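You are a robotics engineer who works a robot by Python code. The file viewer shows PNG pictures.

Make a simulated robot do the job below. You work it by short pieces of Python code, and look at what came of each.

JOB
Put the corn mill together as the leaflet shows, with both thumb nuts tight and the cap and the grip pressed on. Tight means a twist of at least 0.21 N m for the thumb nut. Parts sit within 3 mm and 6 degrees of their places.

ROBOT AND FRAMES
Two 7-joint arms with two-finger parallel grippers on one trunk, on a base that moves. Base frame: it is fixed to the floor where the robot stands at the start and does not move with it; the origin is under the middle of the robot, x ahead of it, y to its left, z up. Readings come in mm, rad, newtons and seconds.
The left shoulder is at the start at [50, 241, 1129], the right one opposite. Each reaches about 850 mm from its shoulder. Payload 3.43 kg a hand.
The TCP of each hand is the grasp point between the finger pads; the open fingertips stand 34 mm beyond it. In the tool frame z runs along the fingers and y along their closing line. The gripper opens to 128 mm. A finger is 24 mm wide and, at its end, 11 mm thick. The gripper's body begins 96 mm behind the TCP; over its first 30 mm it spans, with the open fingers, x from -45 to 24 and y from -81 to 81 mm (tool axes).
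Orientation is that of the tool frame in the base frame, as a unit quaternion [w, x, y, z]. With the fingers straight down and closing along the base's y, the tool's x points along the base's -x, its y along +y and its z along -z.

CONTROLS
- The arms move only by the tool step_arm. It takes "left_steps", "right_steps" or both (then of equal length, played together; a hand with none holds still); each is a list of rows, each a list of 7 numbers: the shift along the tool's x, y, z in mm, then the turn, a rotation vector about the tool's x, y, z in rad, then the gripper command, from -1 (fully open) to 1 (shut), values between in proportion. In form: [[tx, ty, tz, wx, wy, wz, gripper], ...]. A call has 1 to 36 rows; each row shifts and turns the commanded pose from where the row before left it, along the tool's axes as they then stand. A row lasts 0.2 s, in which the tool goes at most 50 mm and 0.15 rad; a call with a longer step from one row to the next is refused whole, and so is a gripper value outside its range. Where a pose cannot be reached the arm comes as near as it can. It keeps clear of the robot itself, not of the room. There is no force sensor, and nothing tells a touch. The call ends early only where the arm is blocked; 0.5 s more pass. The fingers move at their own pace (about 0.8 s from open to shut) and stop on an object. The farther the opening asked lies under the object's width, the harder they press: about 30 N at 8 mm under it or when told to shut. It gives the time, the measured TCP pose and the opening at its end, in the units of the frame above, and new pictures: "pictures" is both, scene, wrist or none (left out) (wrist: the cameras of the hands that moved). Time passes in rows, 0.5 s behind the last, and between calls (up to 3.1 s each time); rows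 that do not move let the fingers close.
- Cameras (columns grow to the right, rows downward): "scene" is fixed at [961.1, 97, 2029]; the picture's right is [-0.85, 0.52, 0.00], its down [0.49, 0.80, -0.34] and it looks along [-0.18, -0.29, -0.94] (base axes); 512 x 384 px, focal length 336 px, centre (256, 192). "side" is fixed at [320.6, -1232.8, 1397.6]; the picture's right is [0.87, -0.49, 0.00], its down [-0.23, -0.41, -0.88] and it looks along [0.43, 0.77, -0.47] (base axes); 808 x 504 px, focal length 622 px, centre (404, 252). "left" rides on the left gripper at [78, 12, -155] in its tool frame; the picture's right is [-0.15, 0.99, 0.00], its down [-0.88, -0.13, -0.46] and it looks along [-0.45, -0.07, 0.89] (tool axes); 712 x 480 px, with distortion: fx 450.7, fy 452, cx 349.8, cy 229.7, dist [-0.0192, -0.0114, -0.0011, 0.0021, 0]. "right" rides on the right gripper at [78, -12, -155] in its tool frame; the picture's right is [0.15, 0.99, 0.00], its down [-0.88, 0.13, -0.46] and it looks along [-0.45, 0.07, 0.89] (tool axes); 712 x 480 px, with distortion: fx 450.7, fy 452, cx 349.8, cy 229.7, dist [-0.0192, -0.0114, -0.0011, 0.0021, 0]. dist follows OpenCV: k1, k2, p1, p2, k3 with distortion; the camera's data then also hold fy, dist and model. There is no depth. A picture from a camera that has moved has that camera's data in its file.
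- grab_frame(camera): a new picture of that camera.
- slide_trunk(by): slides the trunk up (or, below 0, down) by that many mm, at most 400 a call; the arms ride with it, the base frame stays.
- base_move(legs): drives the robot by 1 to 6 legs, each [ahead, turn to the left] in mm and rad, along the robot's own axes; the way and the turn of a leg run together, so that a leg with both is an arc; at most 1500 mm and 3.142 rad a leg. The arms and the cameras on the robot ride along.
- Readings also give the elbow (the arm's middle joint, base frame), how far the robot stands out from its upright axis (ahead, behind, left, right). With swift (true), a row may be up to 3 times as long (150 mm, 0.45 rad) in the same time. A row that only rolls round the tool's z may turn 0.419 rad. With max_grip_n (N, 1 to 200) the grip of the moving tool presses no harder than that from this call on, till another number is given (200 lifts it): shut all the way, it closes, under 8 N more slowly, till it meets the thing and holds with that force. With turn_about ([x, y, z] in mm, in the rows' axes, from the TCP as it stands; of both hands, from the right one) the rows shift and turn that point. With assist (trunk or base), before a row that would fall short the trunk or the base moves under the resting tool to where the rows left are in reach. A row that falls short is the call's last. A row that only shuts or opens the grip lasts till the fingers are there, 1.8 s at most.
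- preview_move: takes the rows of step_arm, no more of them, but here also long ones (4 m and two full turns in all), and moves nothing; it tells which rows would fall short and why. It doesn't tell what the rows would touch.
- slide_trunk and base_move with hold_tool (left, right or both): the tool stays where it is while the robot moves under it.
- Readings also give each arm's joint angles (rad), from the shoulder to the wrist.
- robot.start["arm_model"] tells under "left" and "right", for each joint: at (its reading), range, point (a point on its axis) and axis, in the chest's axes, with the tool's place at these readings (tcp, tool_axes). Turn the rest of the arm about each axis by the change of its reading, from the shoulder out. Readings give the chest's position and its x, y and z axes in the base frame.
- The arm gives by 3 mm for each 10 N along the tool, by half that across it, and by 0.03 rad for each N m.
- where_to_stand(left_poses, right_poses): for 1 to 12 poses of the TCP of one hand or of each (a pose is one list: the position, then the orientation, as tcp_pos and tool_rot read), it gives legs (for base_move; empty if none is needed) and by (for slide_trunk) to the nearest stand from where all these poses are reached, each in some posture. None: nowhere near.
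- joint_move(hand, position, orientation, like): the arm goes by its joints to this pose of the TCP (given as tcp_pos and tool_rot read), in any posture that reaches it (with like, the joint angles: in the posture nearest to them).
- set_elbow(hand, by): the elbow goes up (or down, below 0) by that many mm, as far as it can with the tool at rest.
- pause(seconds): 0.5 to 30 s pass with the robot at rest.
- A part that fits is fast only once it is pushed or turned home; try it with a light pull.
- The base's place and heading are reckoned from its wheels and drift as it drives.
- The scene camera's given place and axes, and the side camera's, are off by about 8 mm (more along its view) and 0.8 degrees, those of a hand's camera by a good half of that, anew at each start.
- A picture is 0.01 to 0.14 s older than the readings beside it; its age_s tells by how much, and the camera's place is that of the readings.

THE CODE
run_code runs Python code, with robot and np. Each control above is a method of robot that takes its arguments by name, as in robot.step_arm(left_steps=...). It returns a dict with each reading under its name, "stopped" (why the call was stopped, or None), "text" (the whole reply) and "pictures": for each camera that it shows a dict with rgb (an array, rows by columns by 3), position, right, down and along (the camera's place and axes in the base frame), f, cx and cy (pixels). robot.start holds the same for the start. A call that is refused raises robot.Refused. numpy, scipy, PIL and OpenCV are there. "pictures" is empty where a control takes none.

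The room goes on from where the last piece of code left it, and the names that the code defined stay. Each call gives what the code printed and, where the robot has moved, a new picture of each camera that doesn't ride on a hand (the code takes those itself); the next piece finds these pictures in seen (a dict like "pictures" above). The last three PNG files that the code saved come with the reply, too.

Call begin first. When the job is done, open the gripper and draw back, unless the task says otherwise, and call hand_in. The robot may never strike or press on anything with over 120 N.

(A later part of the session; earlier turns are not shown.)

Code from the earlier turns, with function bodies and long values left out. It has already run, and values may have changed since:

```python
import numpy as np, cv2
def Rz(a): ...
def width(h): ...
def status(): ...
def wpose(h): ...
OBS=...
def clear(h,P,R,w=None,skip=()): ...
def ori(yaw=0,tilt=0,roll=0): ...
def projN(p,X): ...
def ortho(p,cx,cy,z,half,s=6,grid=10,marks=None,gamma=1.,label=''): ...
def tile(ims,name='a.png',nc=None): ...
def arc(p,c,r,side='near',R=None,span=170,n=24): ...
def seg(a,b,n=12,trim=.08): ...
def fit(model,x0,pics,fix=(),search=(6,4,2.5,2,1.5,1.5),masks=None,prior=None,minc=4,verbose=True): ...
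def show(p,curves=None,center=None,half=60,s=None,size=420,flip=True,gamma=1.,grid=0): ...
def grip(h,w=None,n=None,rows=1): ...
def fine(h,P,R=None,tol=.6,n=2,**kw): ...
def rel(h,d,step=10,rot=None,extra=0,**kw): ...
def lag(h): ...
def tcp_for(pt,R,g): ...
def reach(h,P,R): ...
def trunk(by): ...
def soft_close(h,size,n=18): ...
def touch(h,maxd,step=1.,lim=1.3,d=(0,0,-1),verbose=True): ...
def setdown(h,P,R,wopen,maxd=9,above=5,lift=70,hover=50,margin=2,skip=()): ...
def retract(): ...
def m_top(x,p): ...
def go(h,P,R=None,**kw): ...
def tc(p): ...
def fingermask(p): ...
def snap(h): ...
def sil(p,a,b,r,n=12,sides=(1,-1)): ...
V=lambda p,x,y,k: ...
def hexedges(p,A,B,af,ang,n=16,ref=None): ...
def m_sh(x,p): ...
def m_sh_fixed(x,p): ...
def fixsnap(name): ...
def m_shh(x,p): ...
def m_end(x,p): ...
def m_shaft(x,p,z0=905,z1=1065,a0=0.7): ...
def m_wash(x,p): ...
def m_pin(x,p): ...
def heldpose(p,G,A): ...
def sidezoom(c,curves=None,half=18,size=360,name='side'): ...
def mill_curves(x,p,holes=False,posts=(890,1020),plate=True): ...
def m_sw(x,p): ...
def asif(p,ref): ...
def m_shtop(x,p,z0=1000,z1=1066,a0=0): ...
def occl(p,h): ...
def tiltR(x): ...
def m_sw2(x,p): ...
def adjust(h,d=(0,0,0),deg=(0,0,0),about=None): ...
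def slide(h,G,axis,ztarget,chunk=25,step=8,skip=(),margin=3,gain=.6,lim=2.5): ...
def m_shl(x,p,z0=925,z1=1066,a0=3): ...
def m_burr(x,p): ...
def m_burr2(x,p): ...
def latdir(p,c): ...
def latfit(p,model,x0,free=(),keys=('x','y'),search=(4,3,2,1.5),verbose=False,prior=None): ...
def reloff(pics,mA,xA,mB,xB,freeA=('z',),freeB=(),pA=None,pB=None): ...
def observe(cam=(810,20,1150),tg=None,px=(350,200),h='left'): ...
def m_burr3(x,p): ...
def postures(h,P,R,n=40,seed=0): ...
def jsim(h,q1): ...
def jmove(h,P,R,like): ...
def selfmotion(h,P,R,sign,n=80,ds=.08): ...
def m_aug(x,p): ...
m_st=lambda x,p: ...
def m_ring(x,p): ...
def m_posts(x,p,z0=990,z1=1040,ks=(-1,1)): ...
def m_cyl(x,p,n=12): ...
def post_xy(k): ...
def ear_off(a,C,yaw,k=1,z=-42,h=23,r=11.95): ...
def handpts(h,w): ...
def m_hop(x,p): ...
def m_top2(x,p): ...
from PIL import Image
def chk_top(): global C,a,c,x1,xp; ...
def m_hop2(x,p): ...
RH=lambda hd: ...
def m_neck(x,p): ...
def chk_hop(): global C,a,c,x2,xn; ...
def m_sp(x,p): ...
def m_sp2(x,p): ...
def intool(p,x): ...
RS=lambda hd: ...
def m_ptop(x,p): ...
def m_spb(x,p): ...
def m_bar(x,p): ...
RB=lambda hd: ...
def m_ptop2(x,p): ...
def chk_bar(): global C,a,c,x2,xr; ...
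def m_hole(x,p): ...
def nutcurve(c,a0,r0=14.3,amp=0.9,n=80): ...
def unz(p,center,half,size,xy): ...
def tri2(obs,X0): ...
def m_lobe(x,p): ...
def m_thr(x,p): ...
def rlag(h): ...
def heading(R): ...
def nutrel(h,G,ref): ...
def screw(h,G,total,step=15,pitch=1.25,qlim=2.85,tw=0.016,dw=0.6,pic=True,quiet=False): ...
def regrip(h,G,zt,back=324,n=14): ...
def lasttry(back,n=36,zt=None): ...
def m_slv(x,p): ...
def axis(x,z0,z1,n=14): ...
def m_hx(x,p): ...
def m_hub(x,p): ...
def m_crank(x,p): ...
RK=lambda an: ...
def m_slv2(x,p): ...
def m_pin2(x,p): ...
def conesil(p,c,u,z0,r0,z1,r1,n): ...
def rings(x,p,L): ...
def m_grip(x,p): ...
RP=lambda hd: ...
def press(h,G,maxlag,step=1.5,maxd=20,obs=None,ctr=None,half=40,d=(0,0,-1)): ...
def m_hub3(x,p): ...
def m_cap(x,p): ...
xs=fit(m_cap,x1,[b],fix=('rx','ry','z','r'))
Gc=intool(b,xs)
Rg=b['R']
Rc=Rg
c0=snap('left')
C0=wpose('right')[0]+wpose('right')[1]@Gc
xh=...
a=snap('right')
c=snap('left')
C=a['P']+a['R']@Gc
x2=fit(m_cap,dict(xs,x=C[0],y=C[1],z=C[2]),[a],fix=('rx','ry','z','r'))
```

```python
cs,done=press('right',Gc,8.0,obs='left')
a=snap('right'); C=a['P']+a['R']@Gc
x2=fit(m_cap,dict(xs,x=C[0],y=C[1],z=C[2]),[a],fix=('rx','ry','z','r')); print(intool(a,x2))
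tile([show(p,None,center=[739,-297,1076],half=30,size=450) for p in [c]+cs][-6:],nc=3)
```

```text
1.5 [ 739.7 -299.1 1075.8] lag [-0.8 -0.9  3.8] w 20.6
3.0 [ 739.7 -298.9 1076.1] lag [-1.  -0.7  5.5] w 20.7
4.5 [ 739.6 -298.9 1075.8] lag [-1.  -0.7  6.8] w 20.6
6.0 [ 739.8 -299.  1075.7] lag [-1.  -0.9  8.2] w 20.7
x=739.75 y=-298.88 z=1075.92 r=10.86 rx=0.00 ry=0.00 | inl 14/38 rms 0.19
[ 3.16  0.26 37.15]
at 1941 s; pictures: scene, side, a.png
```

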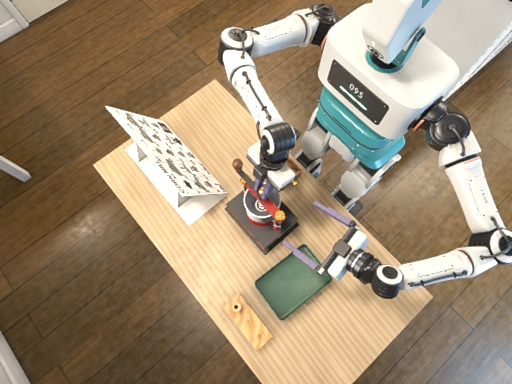

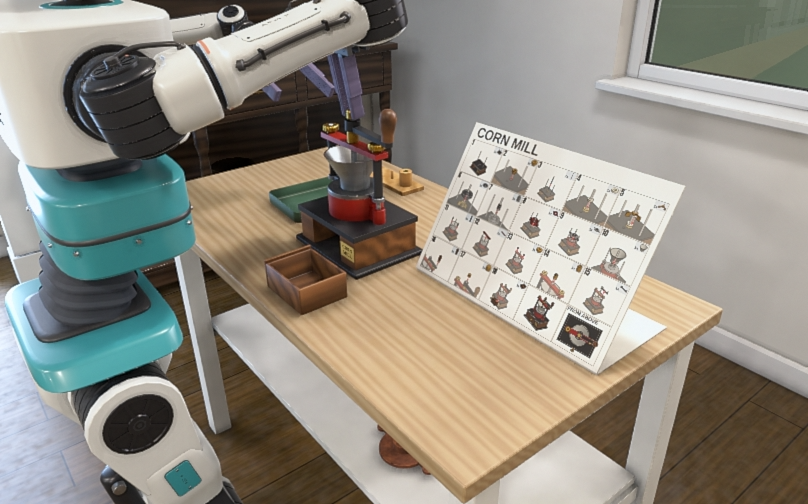

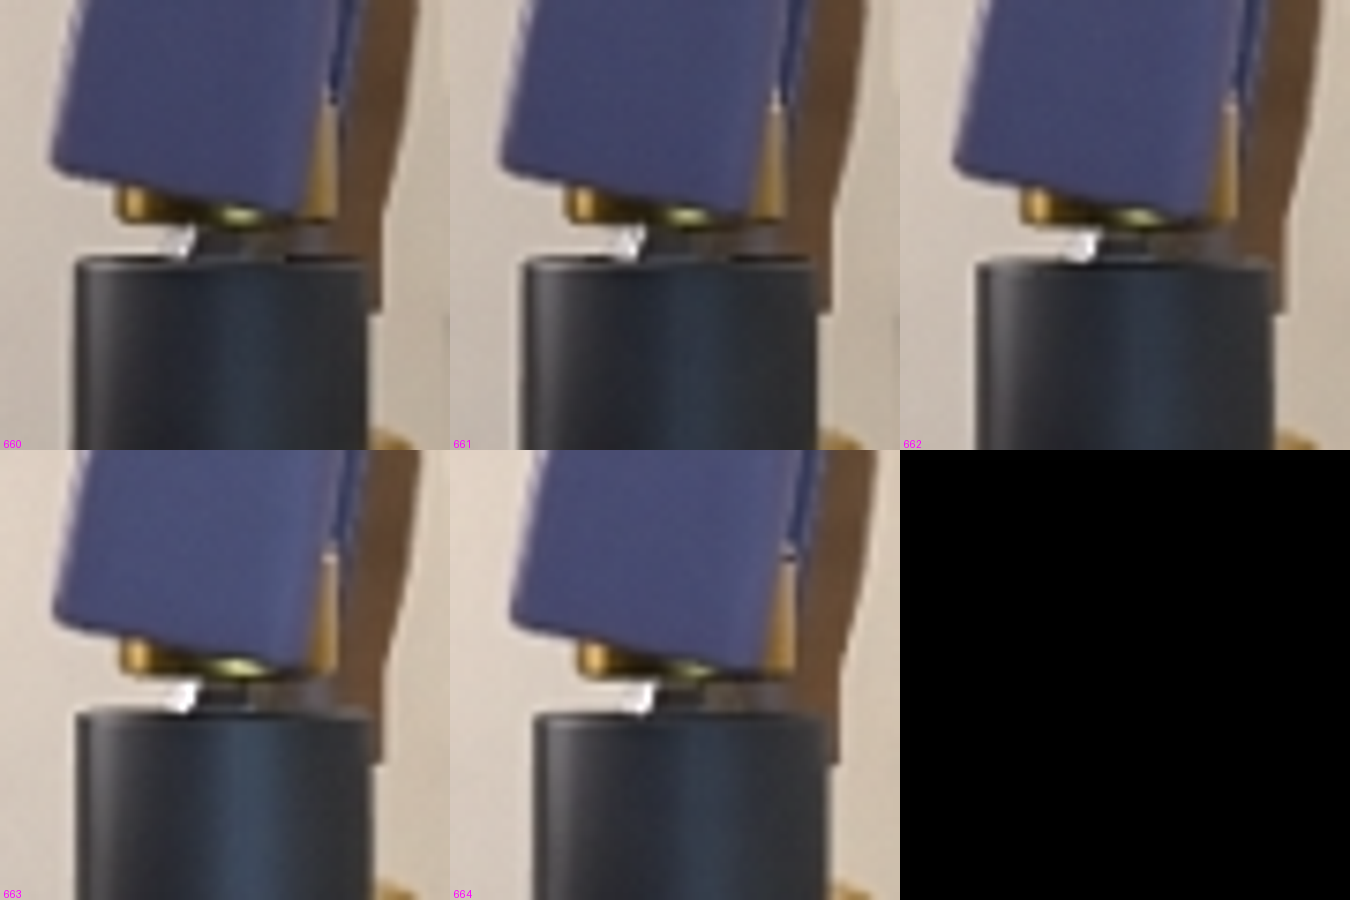

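```python
rel('right',[-0.6,-0.5,8.0],3); print(wpose('right')[0]+wpose('right')[1]@Gc,lag('right'))
cs=[snap('left')]; z0=(wpose('right')[0]+wpose('right')[1]@Gc)[2]
for k in range(5):
    rel('right',[0,0,1.0],3); l=lag('right'); C=wpose('right')[0]+wpose('right')[1]@Gc; print(C,l); cs.append(snap('left'))
    if l[2]<-3.0 or C[2]-z0>1.9: break
tile([show(p,None,center=[739,-297,1068],half=36,size=500) for p in cs],nc=3)
```

```text
[ 738.97 -299.92 1075.34] [-0.95 -1.29 -0.17]
[ 738.77 -299.62 1075.39] [-1.11 -1.   -1.12]
[ 738.95 -299.59 1075.65] [-0.94 -0.93 -1.86]
[ 738.82 -299.61 1075.58] [-1.   -0.91 -2.92]
[ 739.12 -299.88 1075.61] [-0.7  -1.16 -3.88]
at 1944 s; pictures: scene, side, a.png
```

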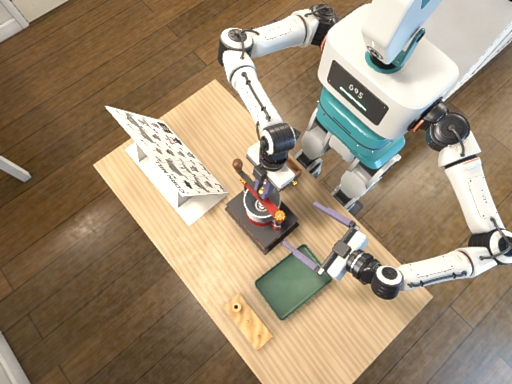

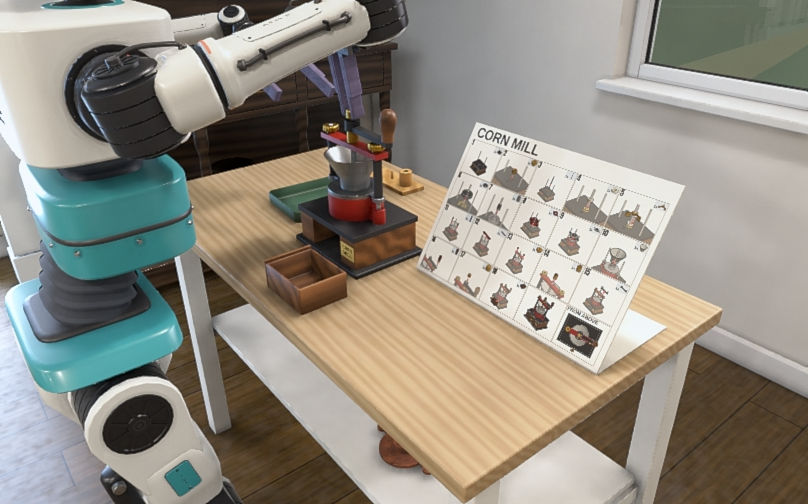

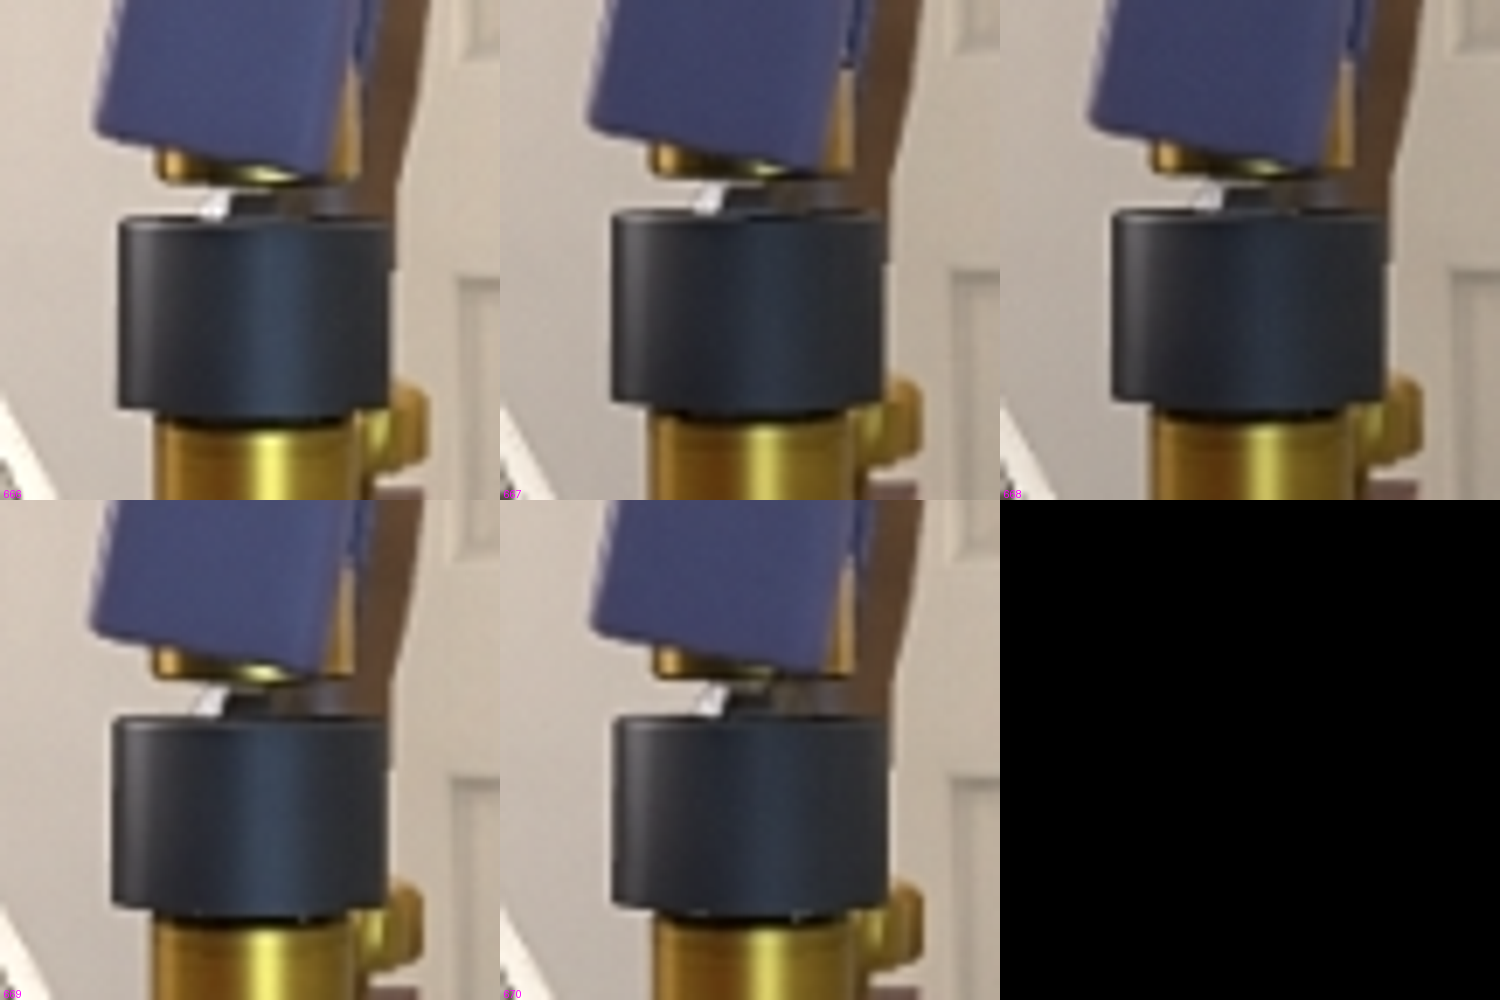

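```python
rel('right',[0,0,-5.5],3); print(lag('right')); rel('right',[0,0,1.5],3)
grip('right',None,6); grip('right',40); print(width('right'))
rel('right',[-4,0,22],8); rel('right',[-40,0,50],15)
a=snap('right'); c=snap('left')
OBS['capon']=('cyl',739,-297.5,1070,1095,12)
tile([show(a,None,center=[739,-320,1070],half=130,size=700),show(c,None,center=[739,-297,1060],half=80,size=700)])
```

```text
[-1.29 -0.95  1.41]
40.3
at 1949 s; pictures: scene, side, a.png
```

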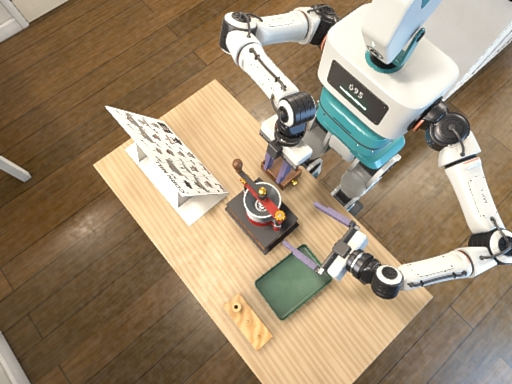

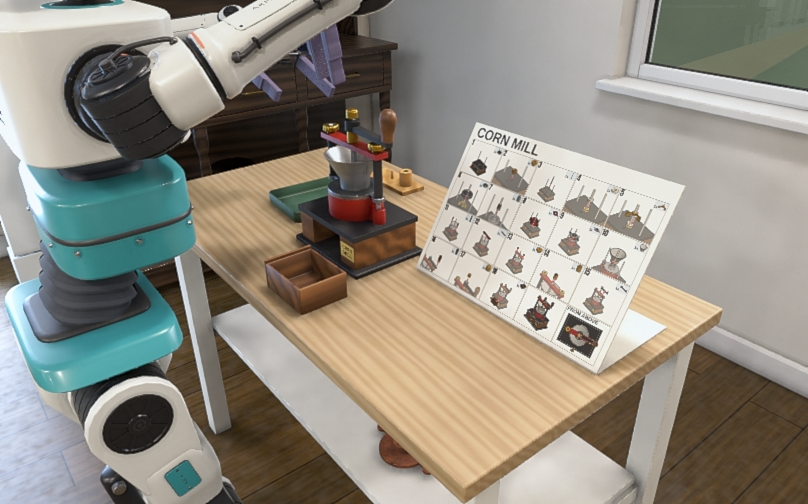

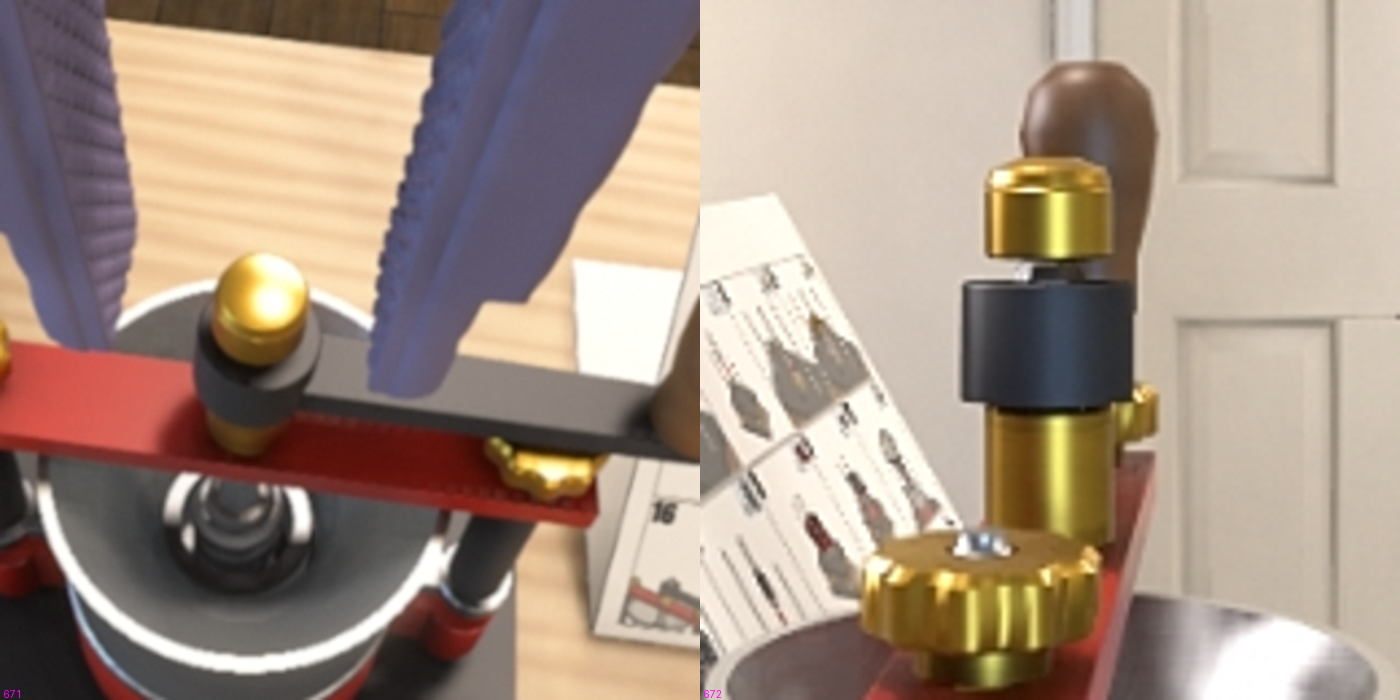

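```python
go('right',[620,-380,1100],ori(20,10),margin=15); grip('right',128)
go('right',[570,-400,960],ori(60,5)); DP=[snap('right')]
go('right',[575,-330,950],ori(15,15)); DP.append(snap('right')); status()
Image.fromarray(DP[0]['rgb'][::-1,::-1]).save('a.png'); Image.fromarray(DP[1]['rgb'][::-1,::-1]).save('b.png')
```

```text
left [832.9, 53.0, 1108.8] [0.371, 0.519, 0.663, -0.392] w 127.9 q [1.133, 1.173, -1.066, 1.705, 2.429, -1.096, -1.033] el [540.4, 393.8, 1172.9]
right [683.6, -146.7, 951.9] [0.131, -0.12, 0.984, 0.019] w 128.2 q [1.487, 0.337, -1.669, 2.224, 1.166, -1.532, 1.646] el [692.7, -456.4, 1197.3]
base [350.5, -124.2, -0.017] chest [352.4, -122.4, 1224.0] trunk [-394.0, 7.0] out [556.0, 280.0, 587.0, 384.0] t 1956.2
at 1956 s; pictures: scene, side, a.png, b.png
```

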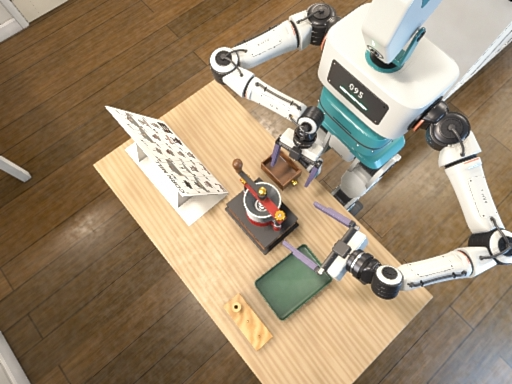

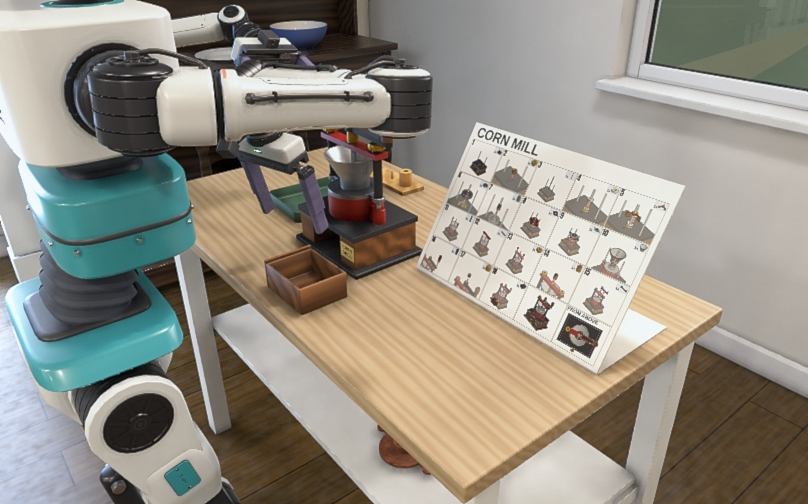

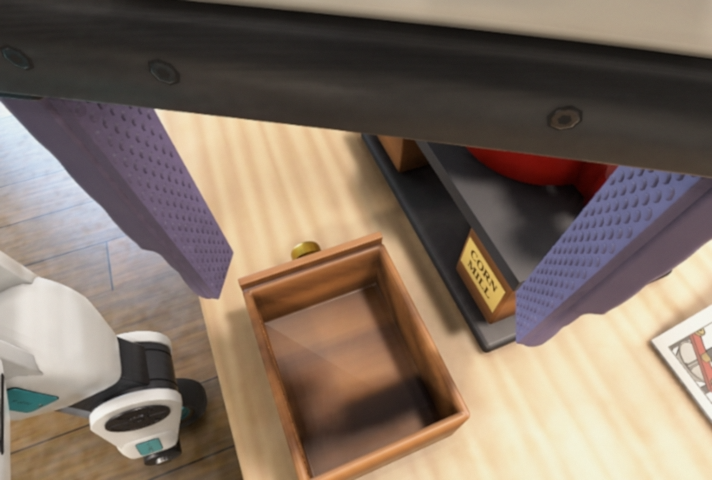

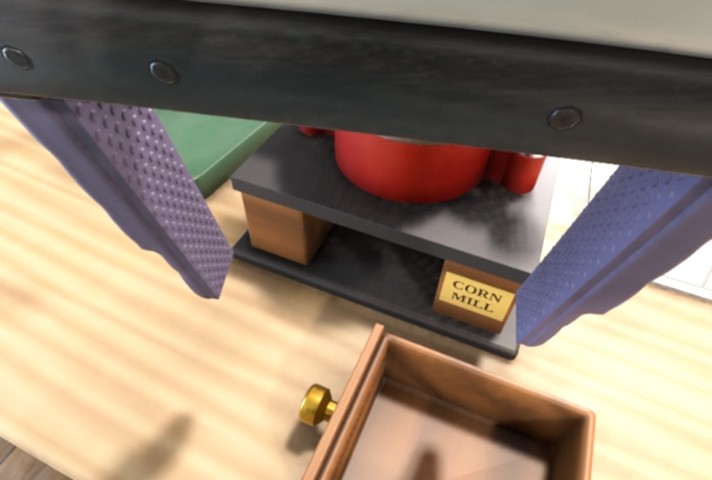

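```python
go('right',[590,-320,915],ori(10,30),margin=10); DP.append(snap('right'))
go('right',[565,-370,960],ori(45,5),margin=10)
go('right',[560,-395,930],ori(90,0),margin=10); DP.append(snap('right')); status()
tile([ortho(DP[3],565,-375,853,85,s=6), ortho(DP[0],565,-375,853,85,s=6)])
Image.fromarray(DP[2]['rgb'][::-1,::-1]).resize((1424,960),Image.LANCZOS).save('b.png')
```

```text
left [832.8, 52.9, 1108.8] [0.371, 0.519, 0.663, -0.392] w 127.9 q [1.138, 1.173, -1.072, 1.705, 2.433, -1.094, -1.037] el [542.1, 392.8, 1175.7]
right [666.8, -213.3, 929.3] [-0.005, -0.7, 0.714, -0.002] w 128.2 q [1.587, 0.513, -1.801, 2.185, 1.457, -1.391, 0.112] el [674.2, -507.3, 1224.8]
base [350.5, -124.3, -0.017] chest [353.4, -122.6, 1223.8] trunk [-394.0, 7.0] out [556.0, 280.0, 587.0, 439.0] t 1961.8
at 1962 s; pictures: scene, side, b.png
```

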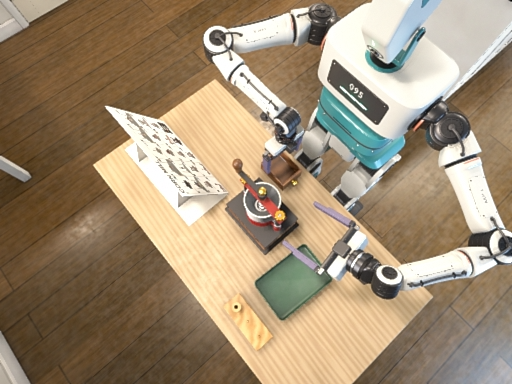

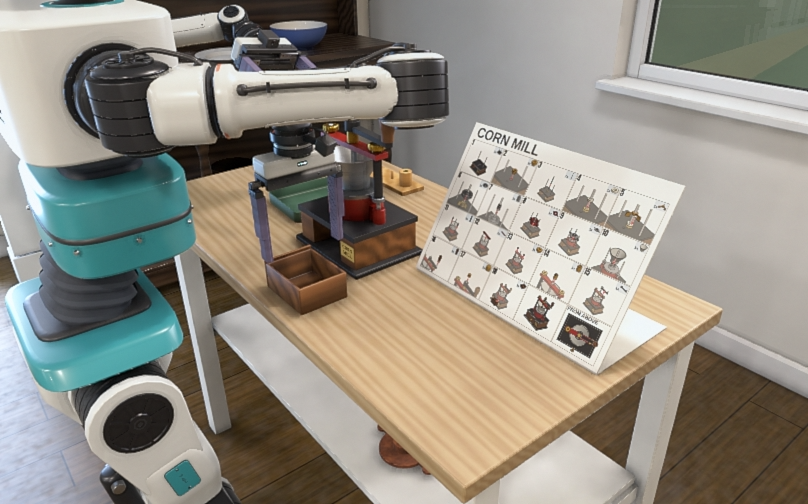

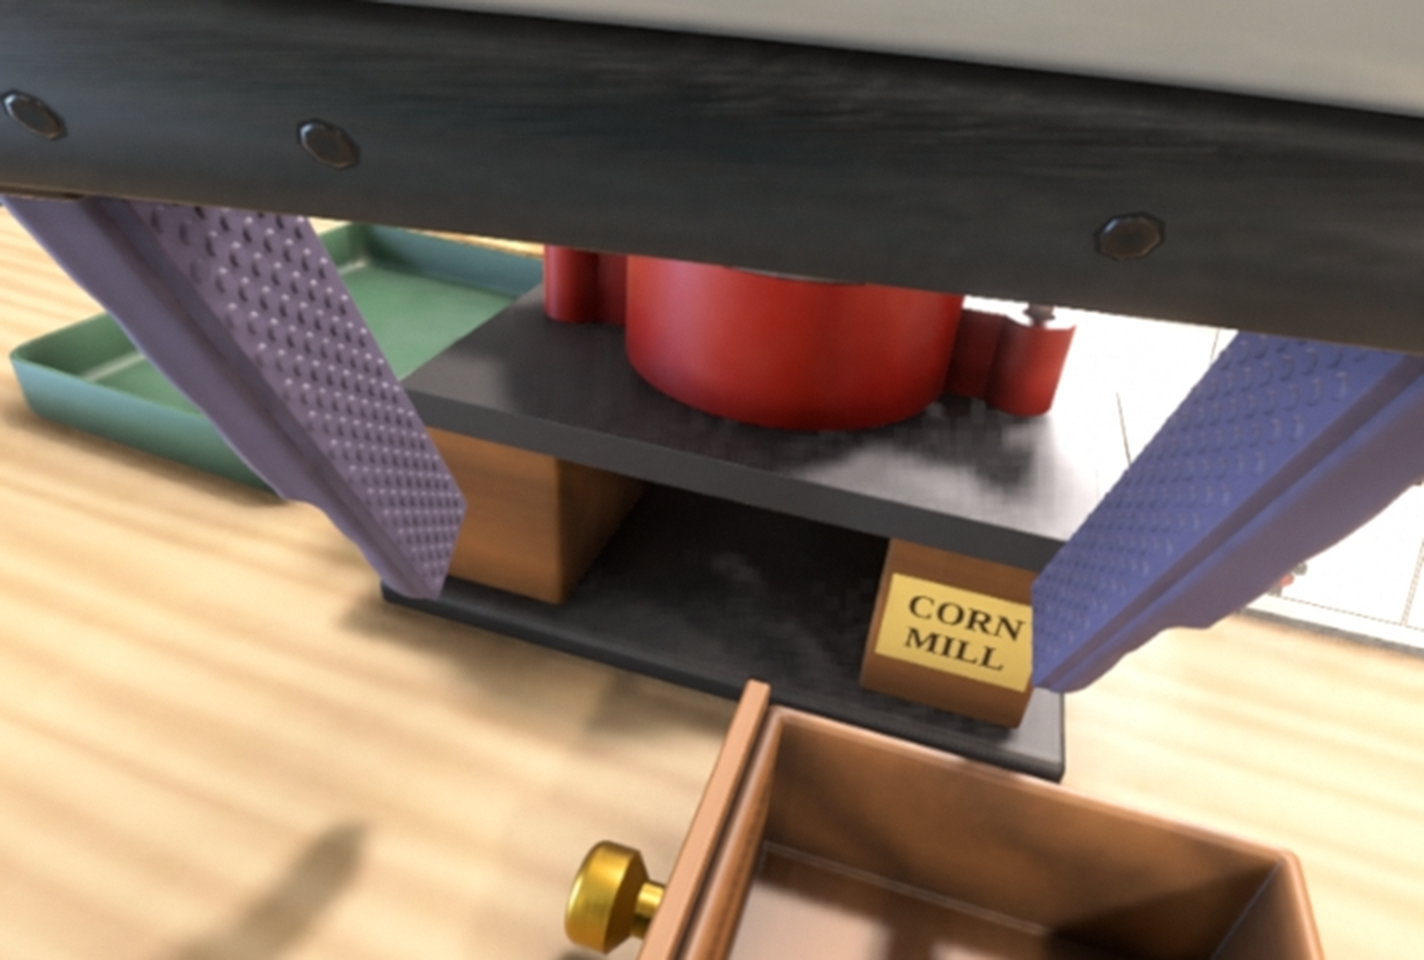

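```python
tile([ortho(DP[3],565,-375,853,85,s=5), ortho(DP[0],565,-375,853,85,s=5)])
tile([ortho(DP[2],680,-297,810,70,s=6), ortho(DP[1],680,-297,810,70,s=6)],'b.png')
```

```text
at 1962 s; pictures: a.png, b.png
```

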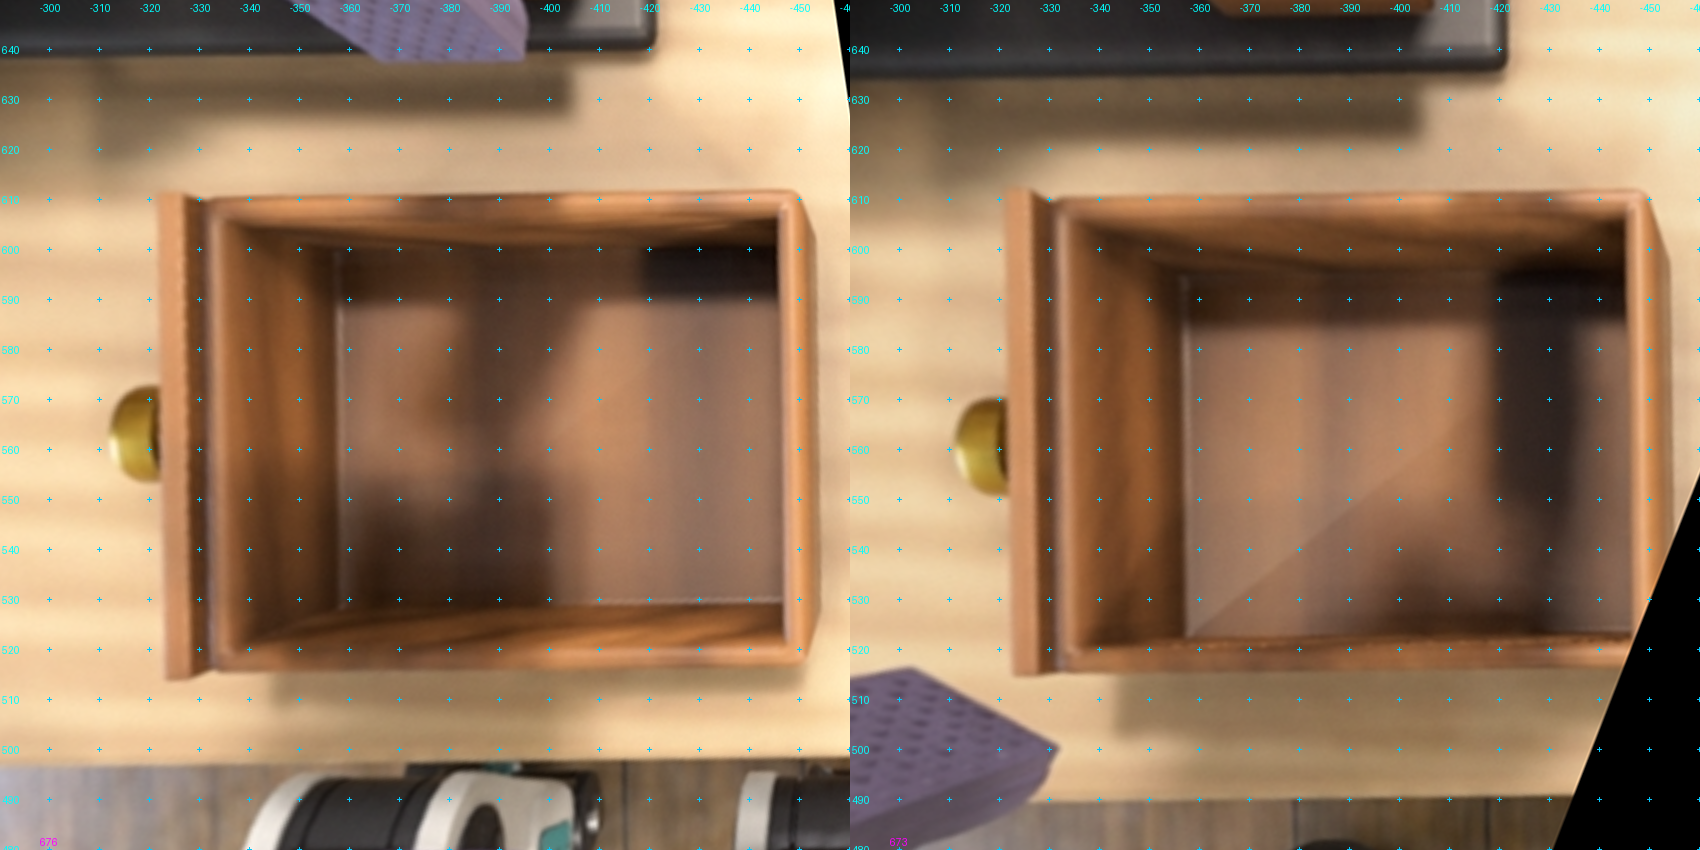

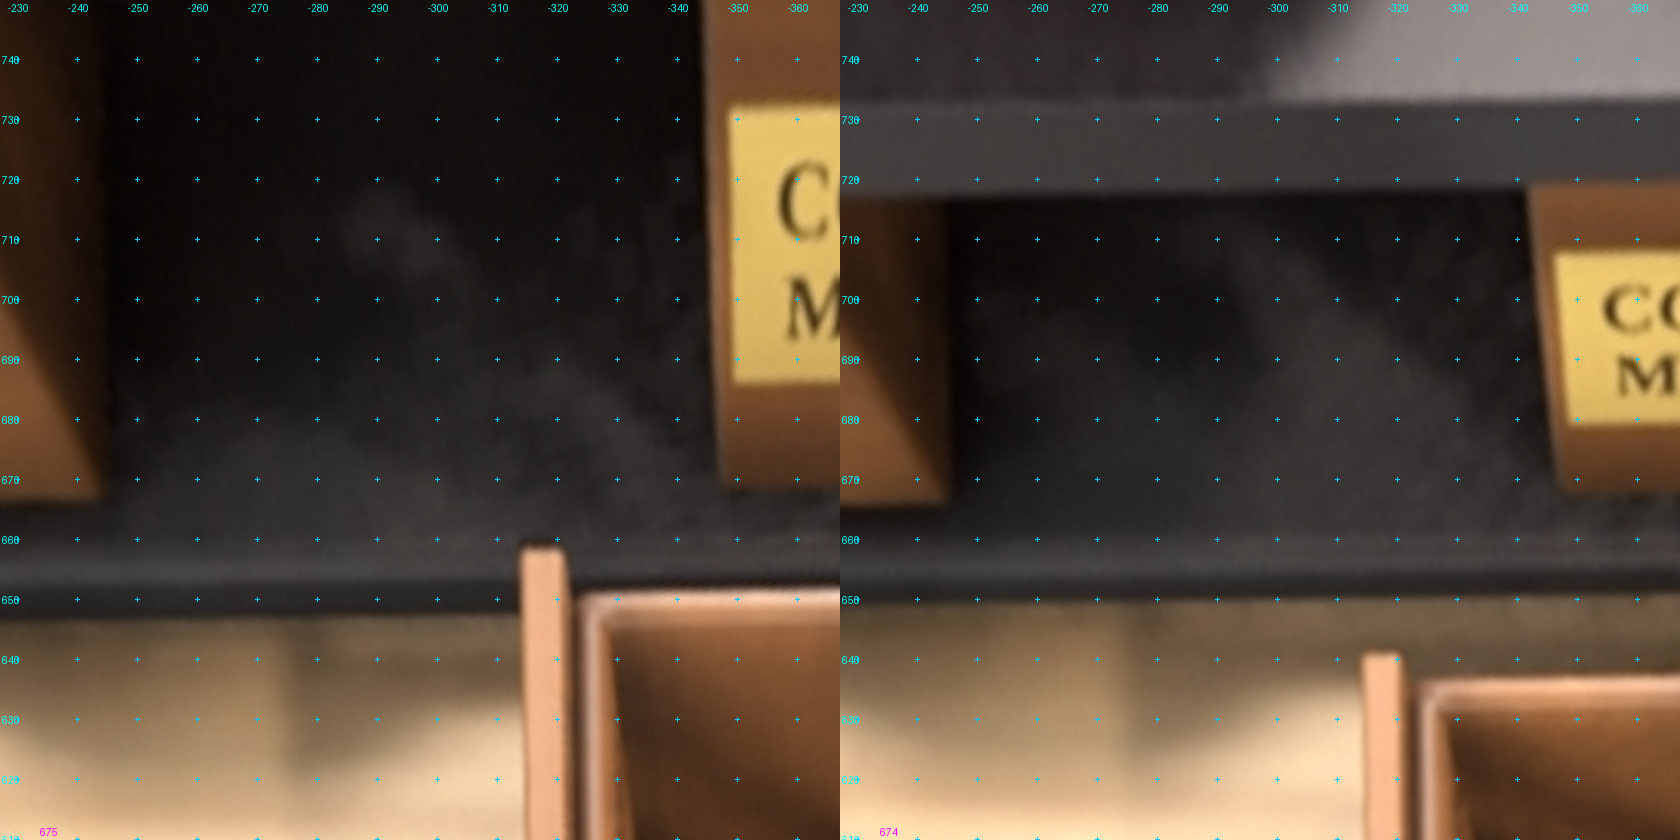

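```python
def pix(p,X): return np.array(projN(p,np.array([X],float))).reshape(-1)[:2]
T=lambda L,X0: tri2([(DP[i],pix(DP[i],X)) for i,X in L],X0)
print('panel corner',T([(3,(611.7,-322,853)),(0,(612.2,-321.6,853)),(2,(658.7,-314,810)),(1,(641,-314.3,810))],(611,-322,853)))
print('rim corner',T([(3,(610,-331.5,853)),(0,(609.8,-331,853)),(2,(650.8,-324.3,810)),(1,(636.2,-324,810))],(611,-322,853)))
print('wall L',T([(2,(666.7,-244.3,810)),(1,(665.8,-245,810))],(667,-245,810)))
print('wall R',T([(2,(668.3,-347.3,810)),(1,(667.8,-347.3,810))],(667,-347,810)))
def m_dr(x,p):
    Q=tiltR(x); R=Q@Rz(np.radians(x['a'])); c=np.array([x['x'],x['y'],x['z']]); W=lambda *v: c+R@np.array(v,float)
    # c: bottom centre of the panel's back face; local +x points into the mill (toward the drawer's rear)
    w,L,H,wp,Hp=x['w'],x['L'],x['H'],x['wp'],x['Hp']
    cs=[seg(W(8,k*w,H-1),W(L-6,k*w,H-1),14,0) for k in(-1,1)]
    cs+=[seg(W(-6,-wp,Hp),W(-6,wp,Hp),14),seg(W(0,-wp,Hp),W(0,wp,Hp),14)]+[seg(W(-5,k*wp,Hp),W(-1,k*wp,Hp),3,0) for k in(-1,1)]
    cs+=[seg(W(L-3.5,-w+6,H),W(L-3.5,w-6,H),14,0)]
    return cs
xd=fit(m_dr,dict(x=563,y=-328.5,z=801.3,a=-89.3,w=47.8,L=121,H=47,wp=49,Hp=53,rx=0,ry=0),DP,fix=('rx','ry','z'),search=(5,3,2,2,1.5))
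tile([show(p,m_dr(xd,p),center=[563,-385,840],half=170,size=650) for p in (DP[3],DP[0],DP[1])])
```

```text
panel corner (array([ 611.5 , -323.32,  856.51]), array([-0.86,  1.2 , -0.3 ,  0.67, -0.75, -0.93,  0.05, -0.78]))
rim corner (array([ 610.41, -330.35,  851.8 ]), array([-0.38,  0.61, -0.37,  0.07, -0.52, -0.18,  0.44, -0.58]))
wall L (array([ 663.82, -245.97,  812.75]), array([-0.27, -0.09,  0.31,  0.1 ]))
wall R (array([ 666.75, -347.36,  811.47]), array([-0.04, -0.02,  0.04,  0.03]))
x=562.88 y=-328.75 z=801.30 a=-89.02 w=48.41 L=120.77 H=48.56 wp=48.28 Hp=53.61 rx=0.00 ry=0.00 | inl 188/304 rms 0.52
at 1962 s; pictures: a.png
```

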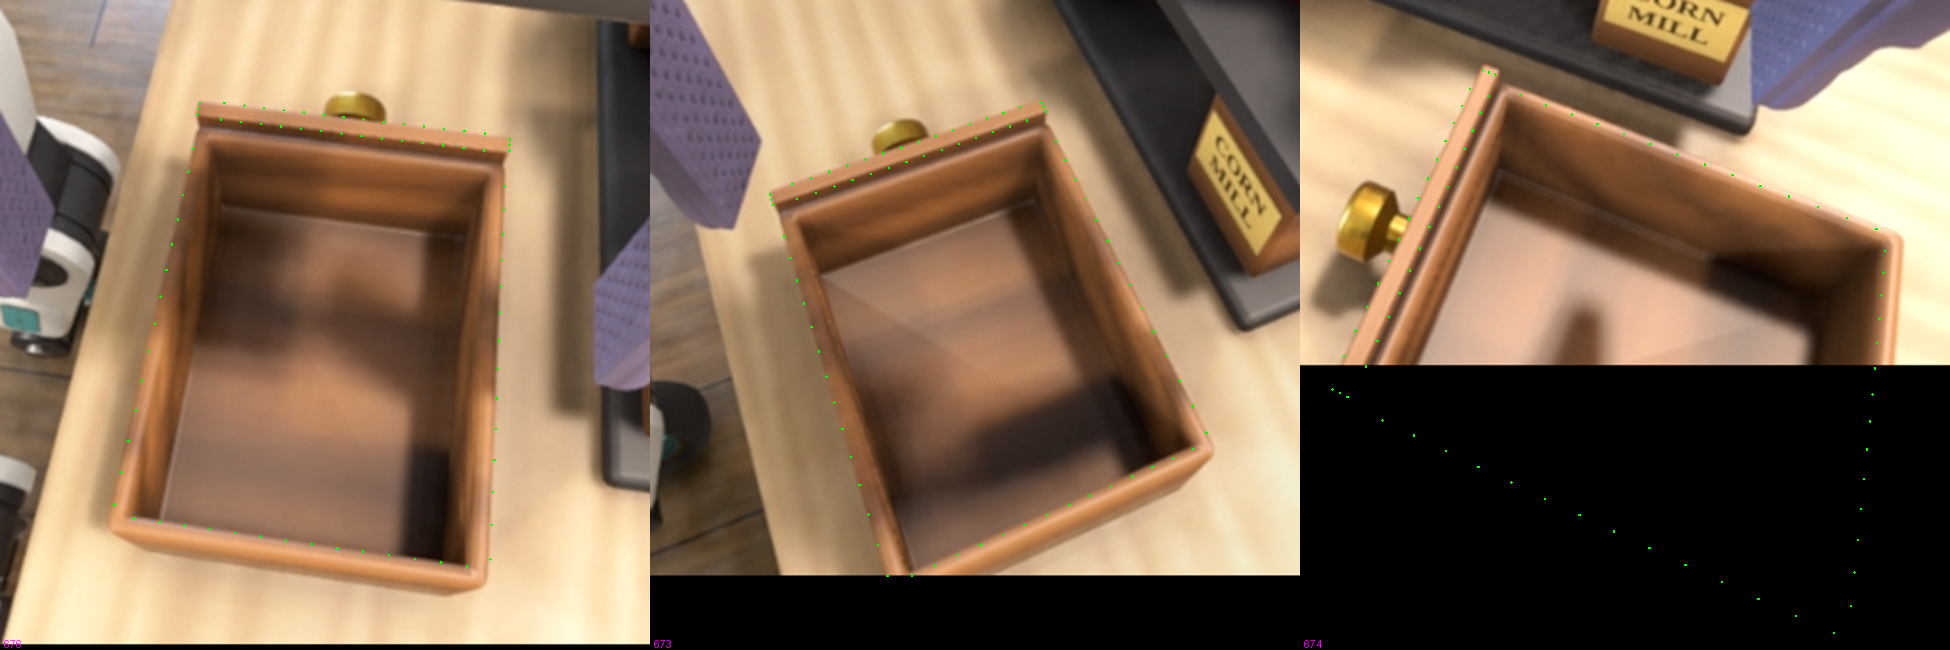

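```python
import inspect
status()
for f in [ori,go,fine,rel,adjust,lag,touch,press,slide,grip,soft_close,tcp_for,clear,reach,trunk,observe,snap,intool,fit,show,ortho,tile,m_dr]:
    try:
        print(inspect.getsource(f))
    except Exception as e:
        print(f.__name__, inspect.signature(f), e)
print(OBS)
print(xd)
```

```text
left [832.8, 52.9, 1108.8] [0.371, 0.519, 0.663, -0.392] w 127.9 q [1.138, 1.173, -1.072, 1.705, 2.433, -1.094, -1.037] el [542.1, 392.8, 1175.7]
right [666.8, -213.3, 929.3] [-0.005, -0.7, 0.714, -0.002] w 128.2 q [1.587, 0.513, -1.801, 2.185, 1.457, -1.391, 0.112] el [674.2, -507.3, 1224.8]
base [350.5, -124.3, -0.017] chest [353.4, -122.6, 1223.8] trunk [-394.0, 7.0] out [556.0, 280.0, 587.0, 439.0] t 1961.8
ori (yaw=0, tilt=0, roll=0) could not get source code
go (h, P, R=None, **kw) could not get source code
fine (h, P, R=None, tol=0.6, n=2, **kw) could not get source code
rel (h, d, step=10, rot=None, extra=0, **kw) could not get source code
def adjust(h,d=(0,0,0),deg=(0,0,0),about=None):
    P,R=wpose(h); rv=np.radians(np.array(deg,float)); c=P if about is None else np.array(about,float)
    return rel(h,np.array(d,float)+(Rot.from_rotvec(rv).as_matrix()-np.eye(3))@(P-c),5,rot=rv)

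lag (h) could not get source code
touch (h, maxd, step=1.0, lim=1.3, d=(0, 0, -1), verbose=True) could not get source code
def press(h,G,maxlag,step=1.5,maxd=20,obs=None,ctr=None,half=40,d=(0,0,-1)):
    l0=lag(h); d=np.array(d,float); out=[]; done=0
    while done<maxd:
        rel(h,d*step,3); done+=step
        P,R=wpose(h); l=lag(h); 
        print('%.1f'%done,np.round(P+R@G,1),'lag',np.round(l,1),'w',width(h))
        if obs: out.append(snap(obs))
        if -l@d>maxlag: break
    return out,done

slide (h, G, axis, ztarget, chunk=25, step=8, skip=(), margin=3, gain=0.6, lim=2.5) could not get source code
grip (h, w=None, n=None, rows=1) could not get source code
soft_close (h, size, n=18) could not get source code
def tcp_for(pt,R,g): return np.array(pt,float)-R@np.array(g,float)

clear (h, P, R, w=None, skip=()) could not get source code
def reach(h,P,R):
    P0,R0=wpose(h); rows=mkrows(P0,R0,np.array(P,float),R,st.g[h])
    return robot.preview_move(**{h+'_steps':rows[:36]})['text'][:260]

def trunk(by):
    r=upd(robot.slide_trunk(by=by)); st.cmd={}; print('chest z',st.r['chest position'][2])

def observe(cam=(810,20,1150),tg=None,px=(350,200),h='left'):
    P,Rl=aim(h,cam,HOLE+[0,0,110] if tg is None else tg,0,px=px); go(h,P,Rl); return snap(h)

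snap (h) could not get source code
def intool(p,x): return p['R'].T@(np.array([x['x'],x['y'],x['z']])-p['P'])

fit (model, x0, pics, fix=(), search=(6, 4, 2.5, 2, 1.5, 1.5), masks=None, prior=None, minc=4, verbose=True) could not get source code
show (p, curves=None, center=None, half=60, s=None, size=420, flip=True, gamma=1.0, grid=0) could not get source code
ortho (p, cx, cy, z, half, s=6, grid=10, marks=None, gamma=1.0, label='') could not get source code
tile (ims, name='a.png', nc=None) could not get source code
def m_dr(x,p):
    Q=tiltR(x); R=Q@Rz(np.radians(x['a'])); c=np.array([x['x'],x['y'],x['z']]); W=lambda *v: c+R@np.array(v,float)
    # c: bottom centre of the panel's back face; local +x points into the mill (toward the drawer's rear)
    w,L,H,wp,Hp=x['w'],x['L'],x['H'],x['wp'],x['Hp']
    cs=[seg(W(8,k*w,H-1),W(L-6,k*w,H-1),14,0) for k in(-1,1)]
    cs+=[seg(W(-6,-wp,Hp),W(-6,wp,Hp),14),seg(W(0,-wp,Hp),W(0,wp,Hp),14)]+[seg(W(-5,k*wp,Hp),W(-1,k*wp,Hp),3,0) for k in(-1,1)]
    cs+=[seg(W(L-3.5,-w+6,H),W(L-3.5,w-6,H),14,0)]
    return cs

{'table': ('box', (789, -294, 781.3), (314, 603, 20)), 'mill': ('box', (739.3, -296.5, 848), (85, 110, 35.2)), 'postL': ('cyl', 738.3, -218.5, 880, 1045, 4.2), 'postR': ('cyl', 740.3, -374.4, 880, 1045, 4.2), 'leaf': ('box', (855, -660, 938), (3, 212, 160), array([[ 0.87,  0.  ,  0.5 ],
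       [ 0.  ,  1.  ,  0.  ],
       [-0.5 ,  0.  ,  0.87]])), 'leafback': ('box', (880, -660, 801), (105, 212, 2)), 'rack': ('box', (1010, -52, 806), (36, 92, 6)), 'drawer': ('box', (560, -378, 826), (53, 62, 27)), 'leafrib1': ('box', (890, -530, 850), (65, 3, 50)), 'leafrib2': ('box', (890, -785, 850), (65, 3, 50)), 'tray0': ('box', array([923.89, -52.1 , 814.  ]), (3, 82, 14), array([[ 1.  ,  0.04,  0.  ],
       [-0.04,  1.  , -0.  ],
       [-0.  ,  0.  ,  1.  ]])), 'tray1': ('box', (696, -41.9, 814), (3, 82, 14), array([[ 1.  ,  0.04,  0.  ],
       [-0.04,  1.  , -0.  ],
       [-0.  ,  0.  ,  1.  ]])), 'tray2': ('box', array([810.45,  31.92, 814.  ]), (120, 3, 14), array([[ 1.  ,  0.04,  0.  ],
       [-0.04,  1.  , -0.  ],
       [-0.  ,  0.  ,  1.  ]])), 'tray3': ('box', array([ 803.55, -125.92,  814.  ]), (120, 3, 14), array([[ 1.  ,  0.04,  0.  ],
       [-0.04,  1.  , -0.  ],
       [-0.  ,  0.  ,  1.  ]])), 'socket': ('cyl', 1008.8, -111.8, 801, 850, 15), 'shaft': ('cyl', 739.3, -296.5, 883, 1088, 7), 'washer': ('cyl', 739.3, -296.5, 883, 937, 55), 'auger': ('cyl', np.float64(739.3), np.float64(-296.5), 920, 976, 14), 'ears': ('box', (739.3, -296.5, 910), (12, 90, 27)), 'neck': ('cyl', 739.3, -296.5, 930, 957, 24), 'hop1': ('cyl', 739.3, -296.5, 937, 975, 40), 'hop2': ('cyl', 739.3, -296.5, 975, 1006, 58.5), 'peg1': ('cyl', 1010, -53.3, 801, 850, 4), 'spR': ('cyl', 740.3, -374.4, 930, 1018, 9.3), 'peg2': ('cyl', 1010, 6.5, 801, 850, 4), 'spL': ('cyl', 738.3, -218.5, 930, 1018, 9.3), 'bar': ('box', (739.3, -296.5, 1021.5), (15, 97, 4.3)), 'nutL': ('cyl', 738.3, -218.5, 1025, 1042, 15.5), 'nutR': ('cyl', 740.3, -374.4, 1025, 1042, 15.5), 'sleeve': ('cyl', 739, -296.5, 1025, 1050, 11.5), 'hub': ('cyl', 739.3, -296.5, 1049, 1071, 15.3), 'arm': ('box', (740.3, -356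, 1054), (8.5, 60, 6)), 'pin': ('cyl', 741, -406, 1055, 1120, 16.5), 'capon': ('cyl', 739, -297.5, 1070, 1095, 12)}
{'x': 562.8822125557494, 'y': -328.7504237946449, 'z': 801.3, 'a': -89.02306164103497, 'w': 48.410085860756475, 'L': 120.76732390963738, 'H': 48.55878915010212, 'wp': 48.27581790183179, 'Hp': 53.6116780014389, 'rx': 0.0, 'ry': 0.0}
at 1962 s; pictures: none, as the robot has not moved
```

```python
import os,glob
print(os.getcwd(), sorted(glob.glob('*.png'),key=os.path.getmtime)[-200:])
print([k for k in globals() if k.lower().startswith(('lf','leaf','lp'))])
pr=snap('right'); pl=snap('left')
from PIL import Image
tile([Image.fromarray(pr['rgb']),Image.fromarray(pl['rgb'])],'a.png',2)
tile([Image.fromarray(p['rgb']) for p in DP],'b.png',2)
s=robot.grab_frame(camera='side'); Image.fromarray(s['pictures']['side']['rgb']).resize((1616,1008)).save('c.png')
```

```text
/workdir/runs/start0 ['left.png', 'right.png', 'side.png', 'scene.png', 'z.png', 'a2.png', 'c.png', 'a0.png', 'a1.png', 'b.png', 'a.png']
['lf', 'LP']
at 1962 s; pictures: a.png, b.png, c.png
```

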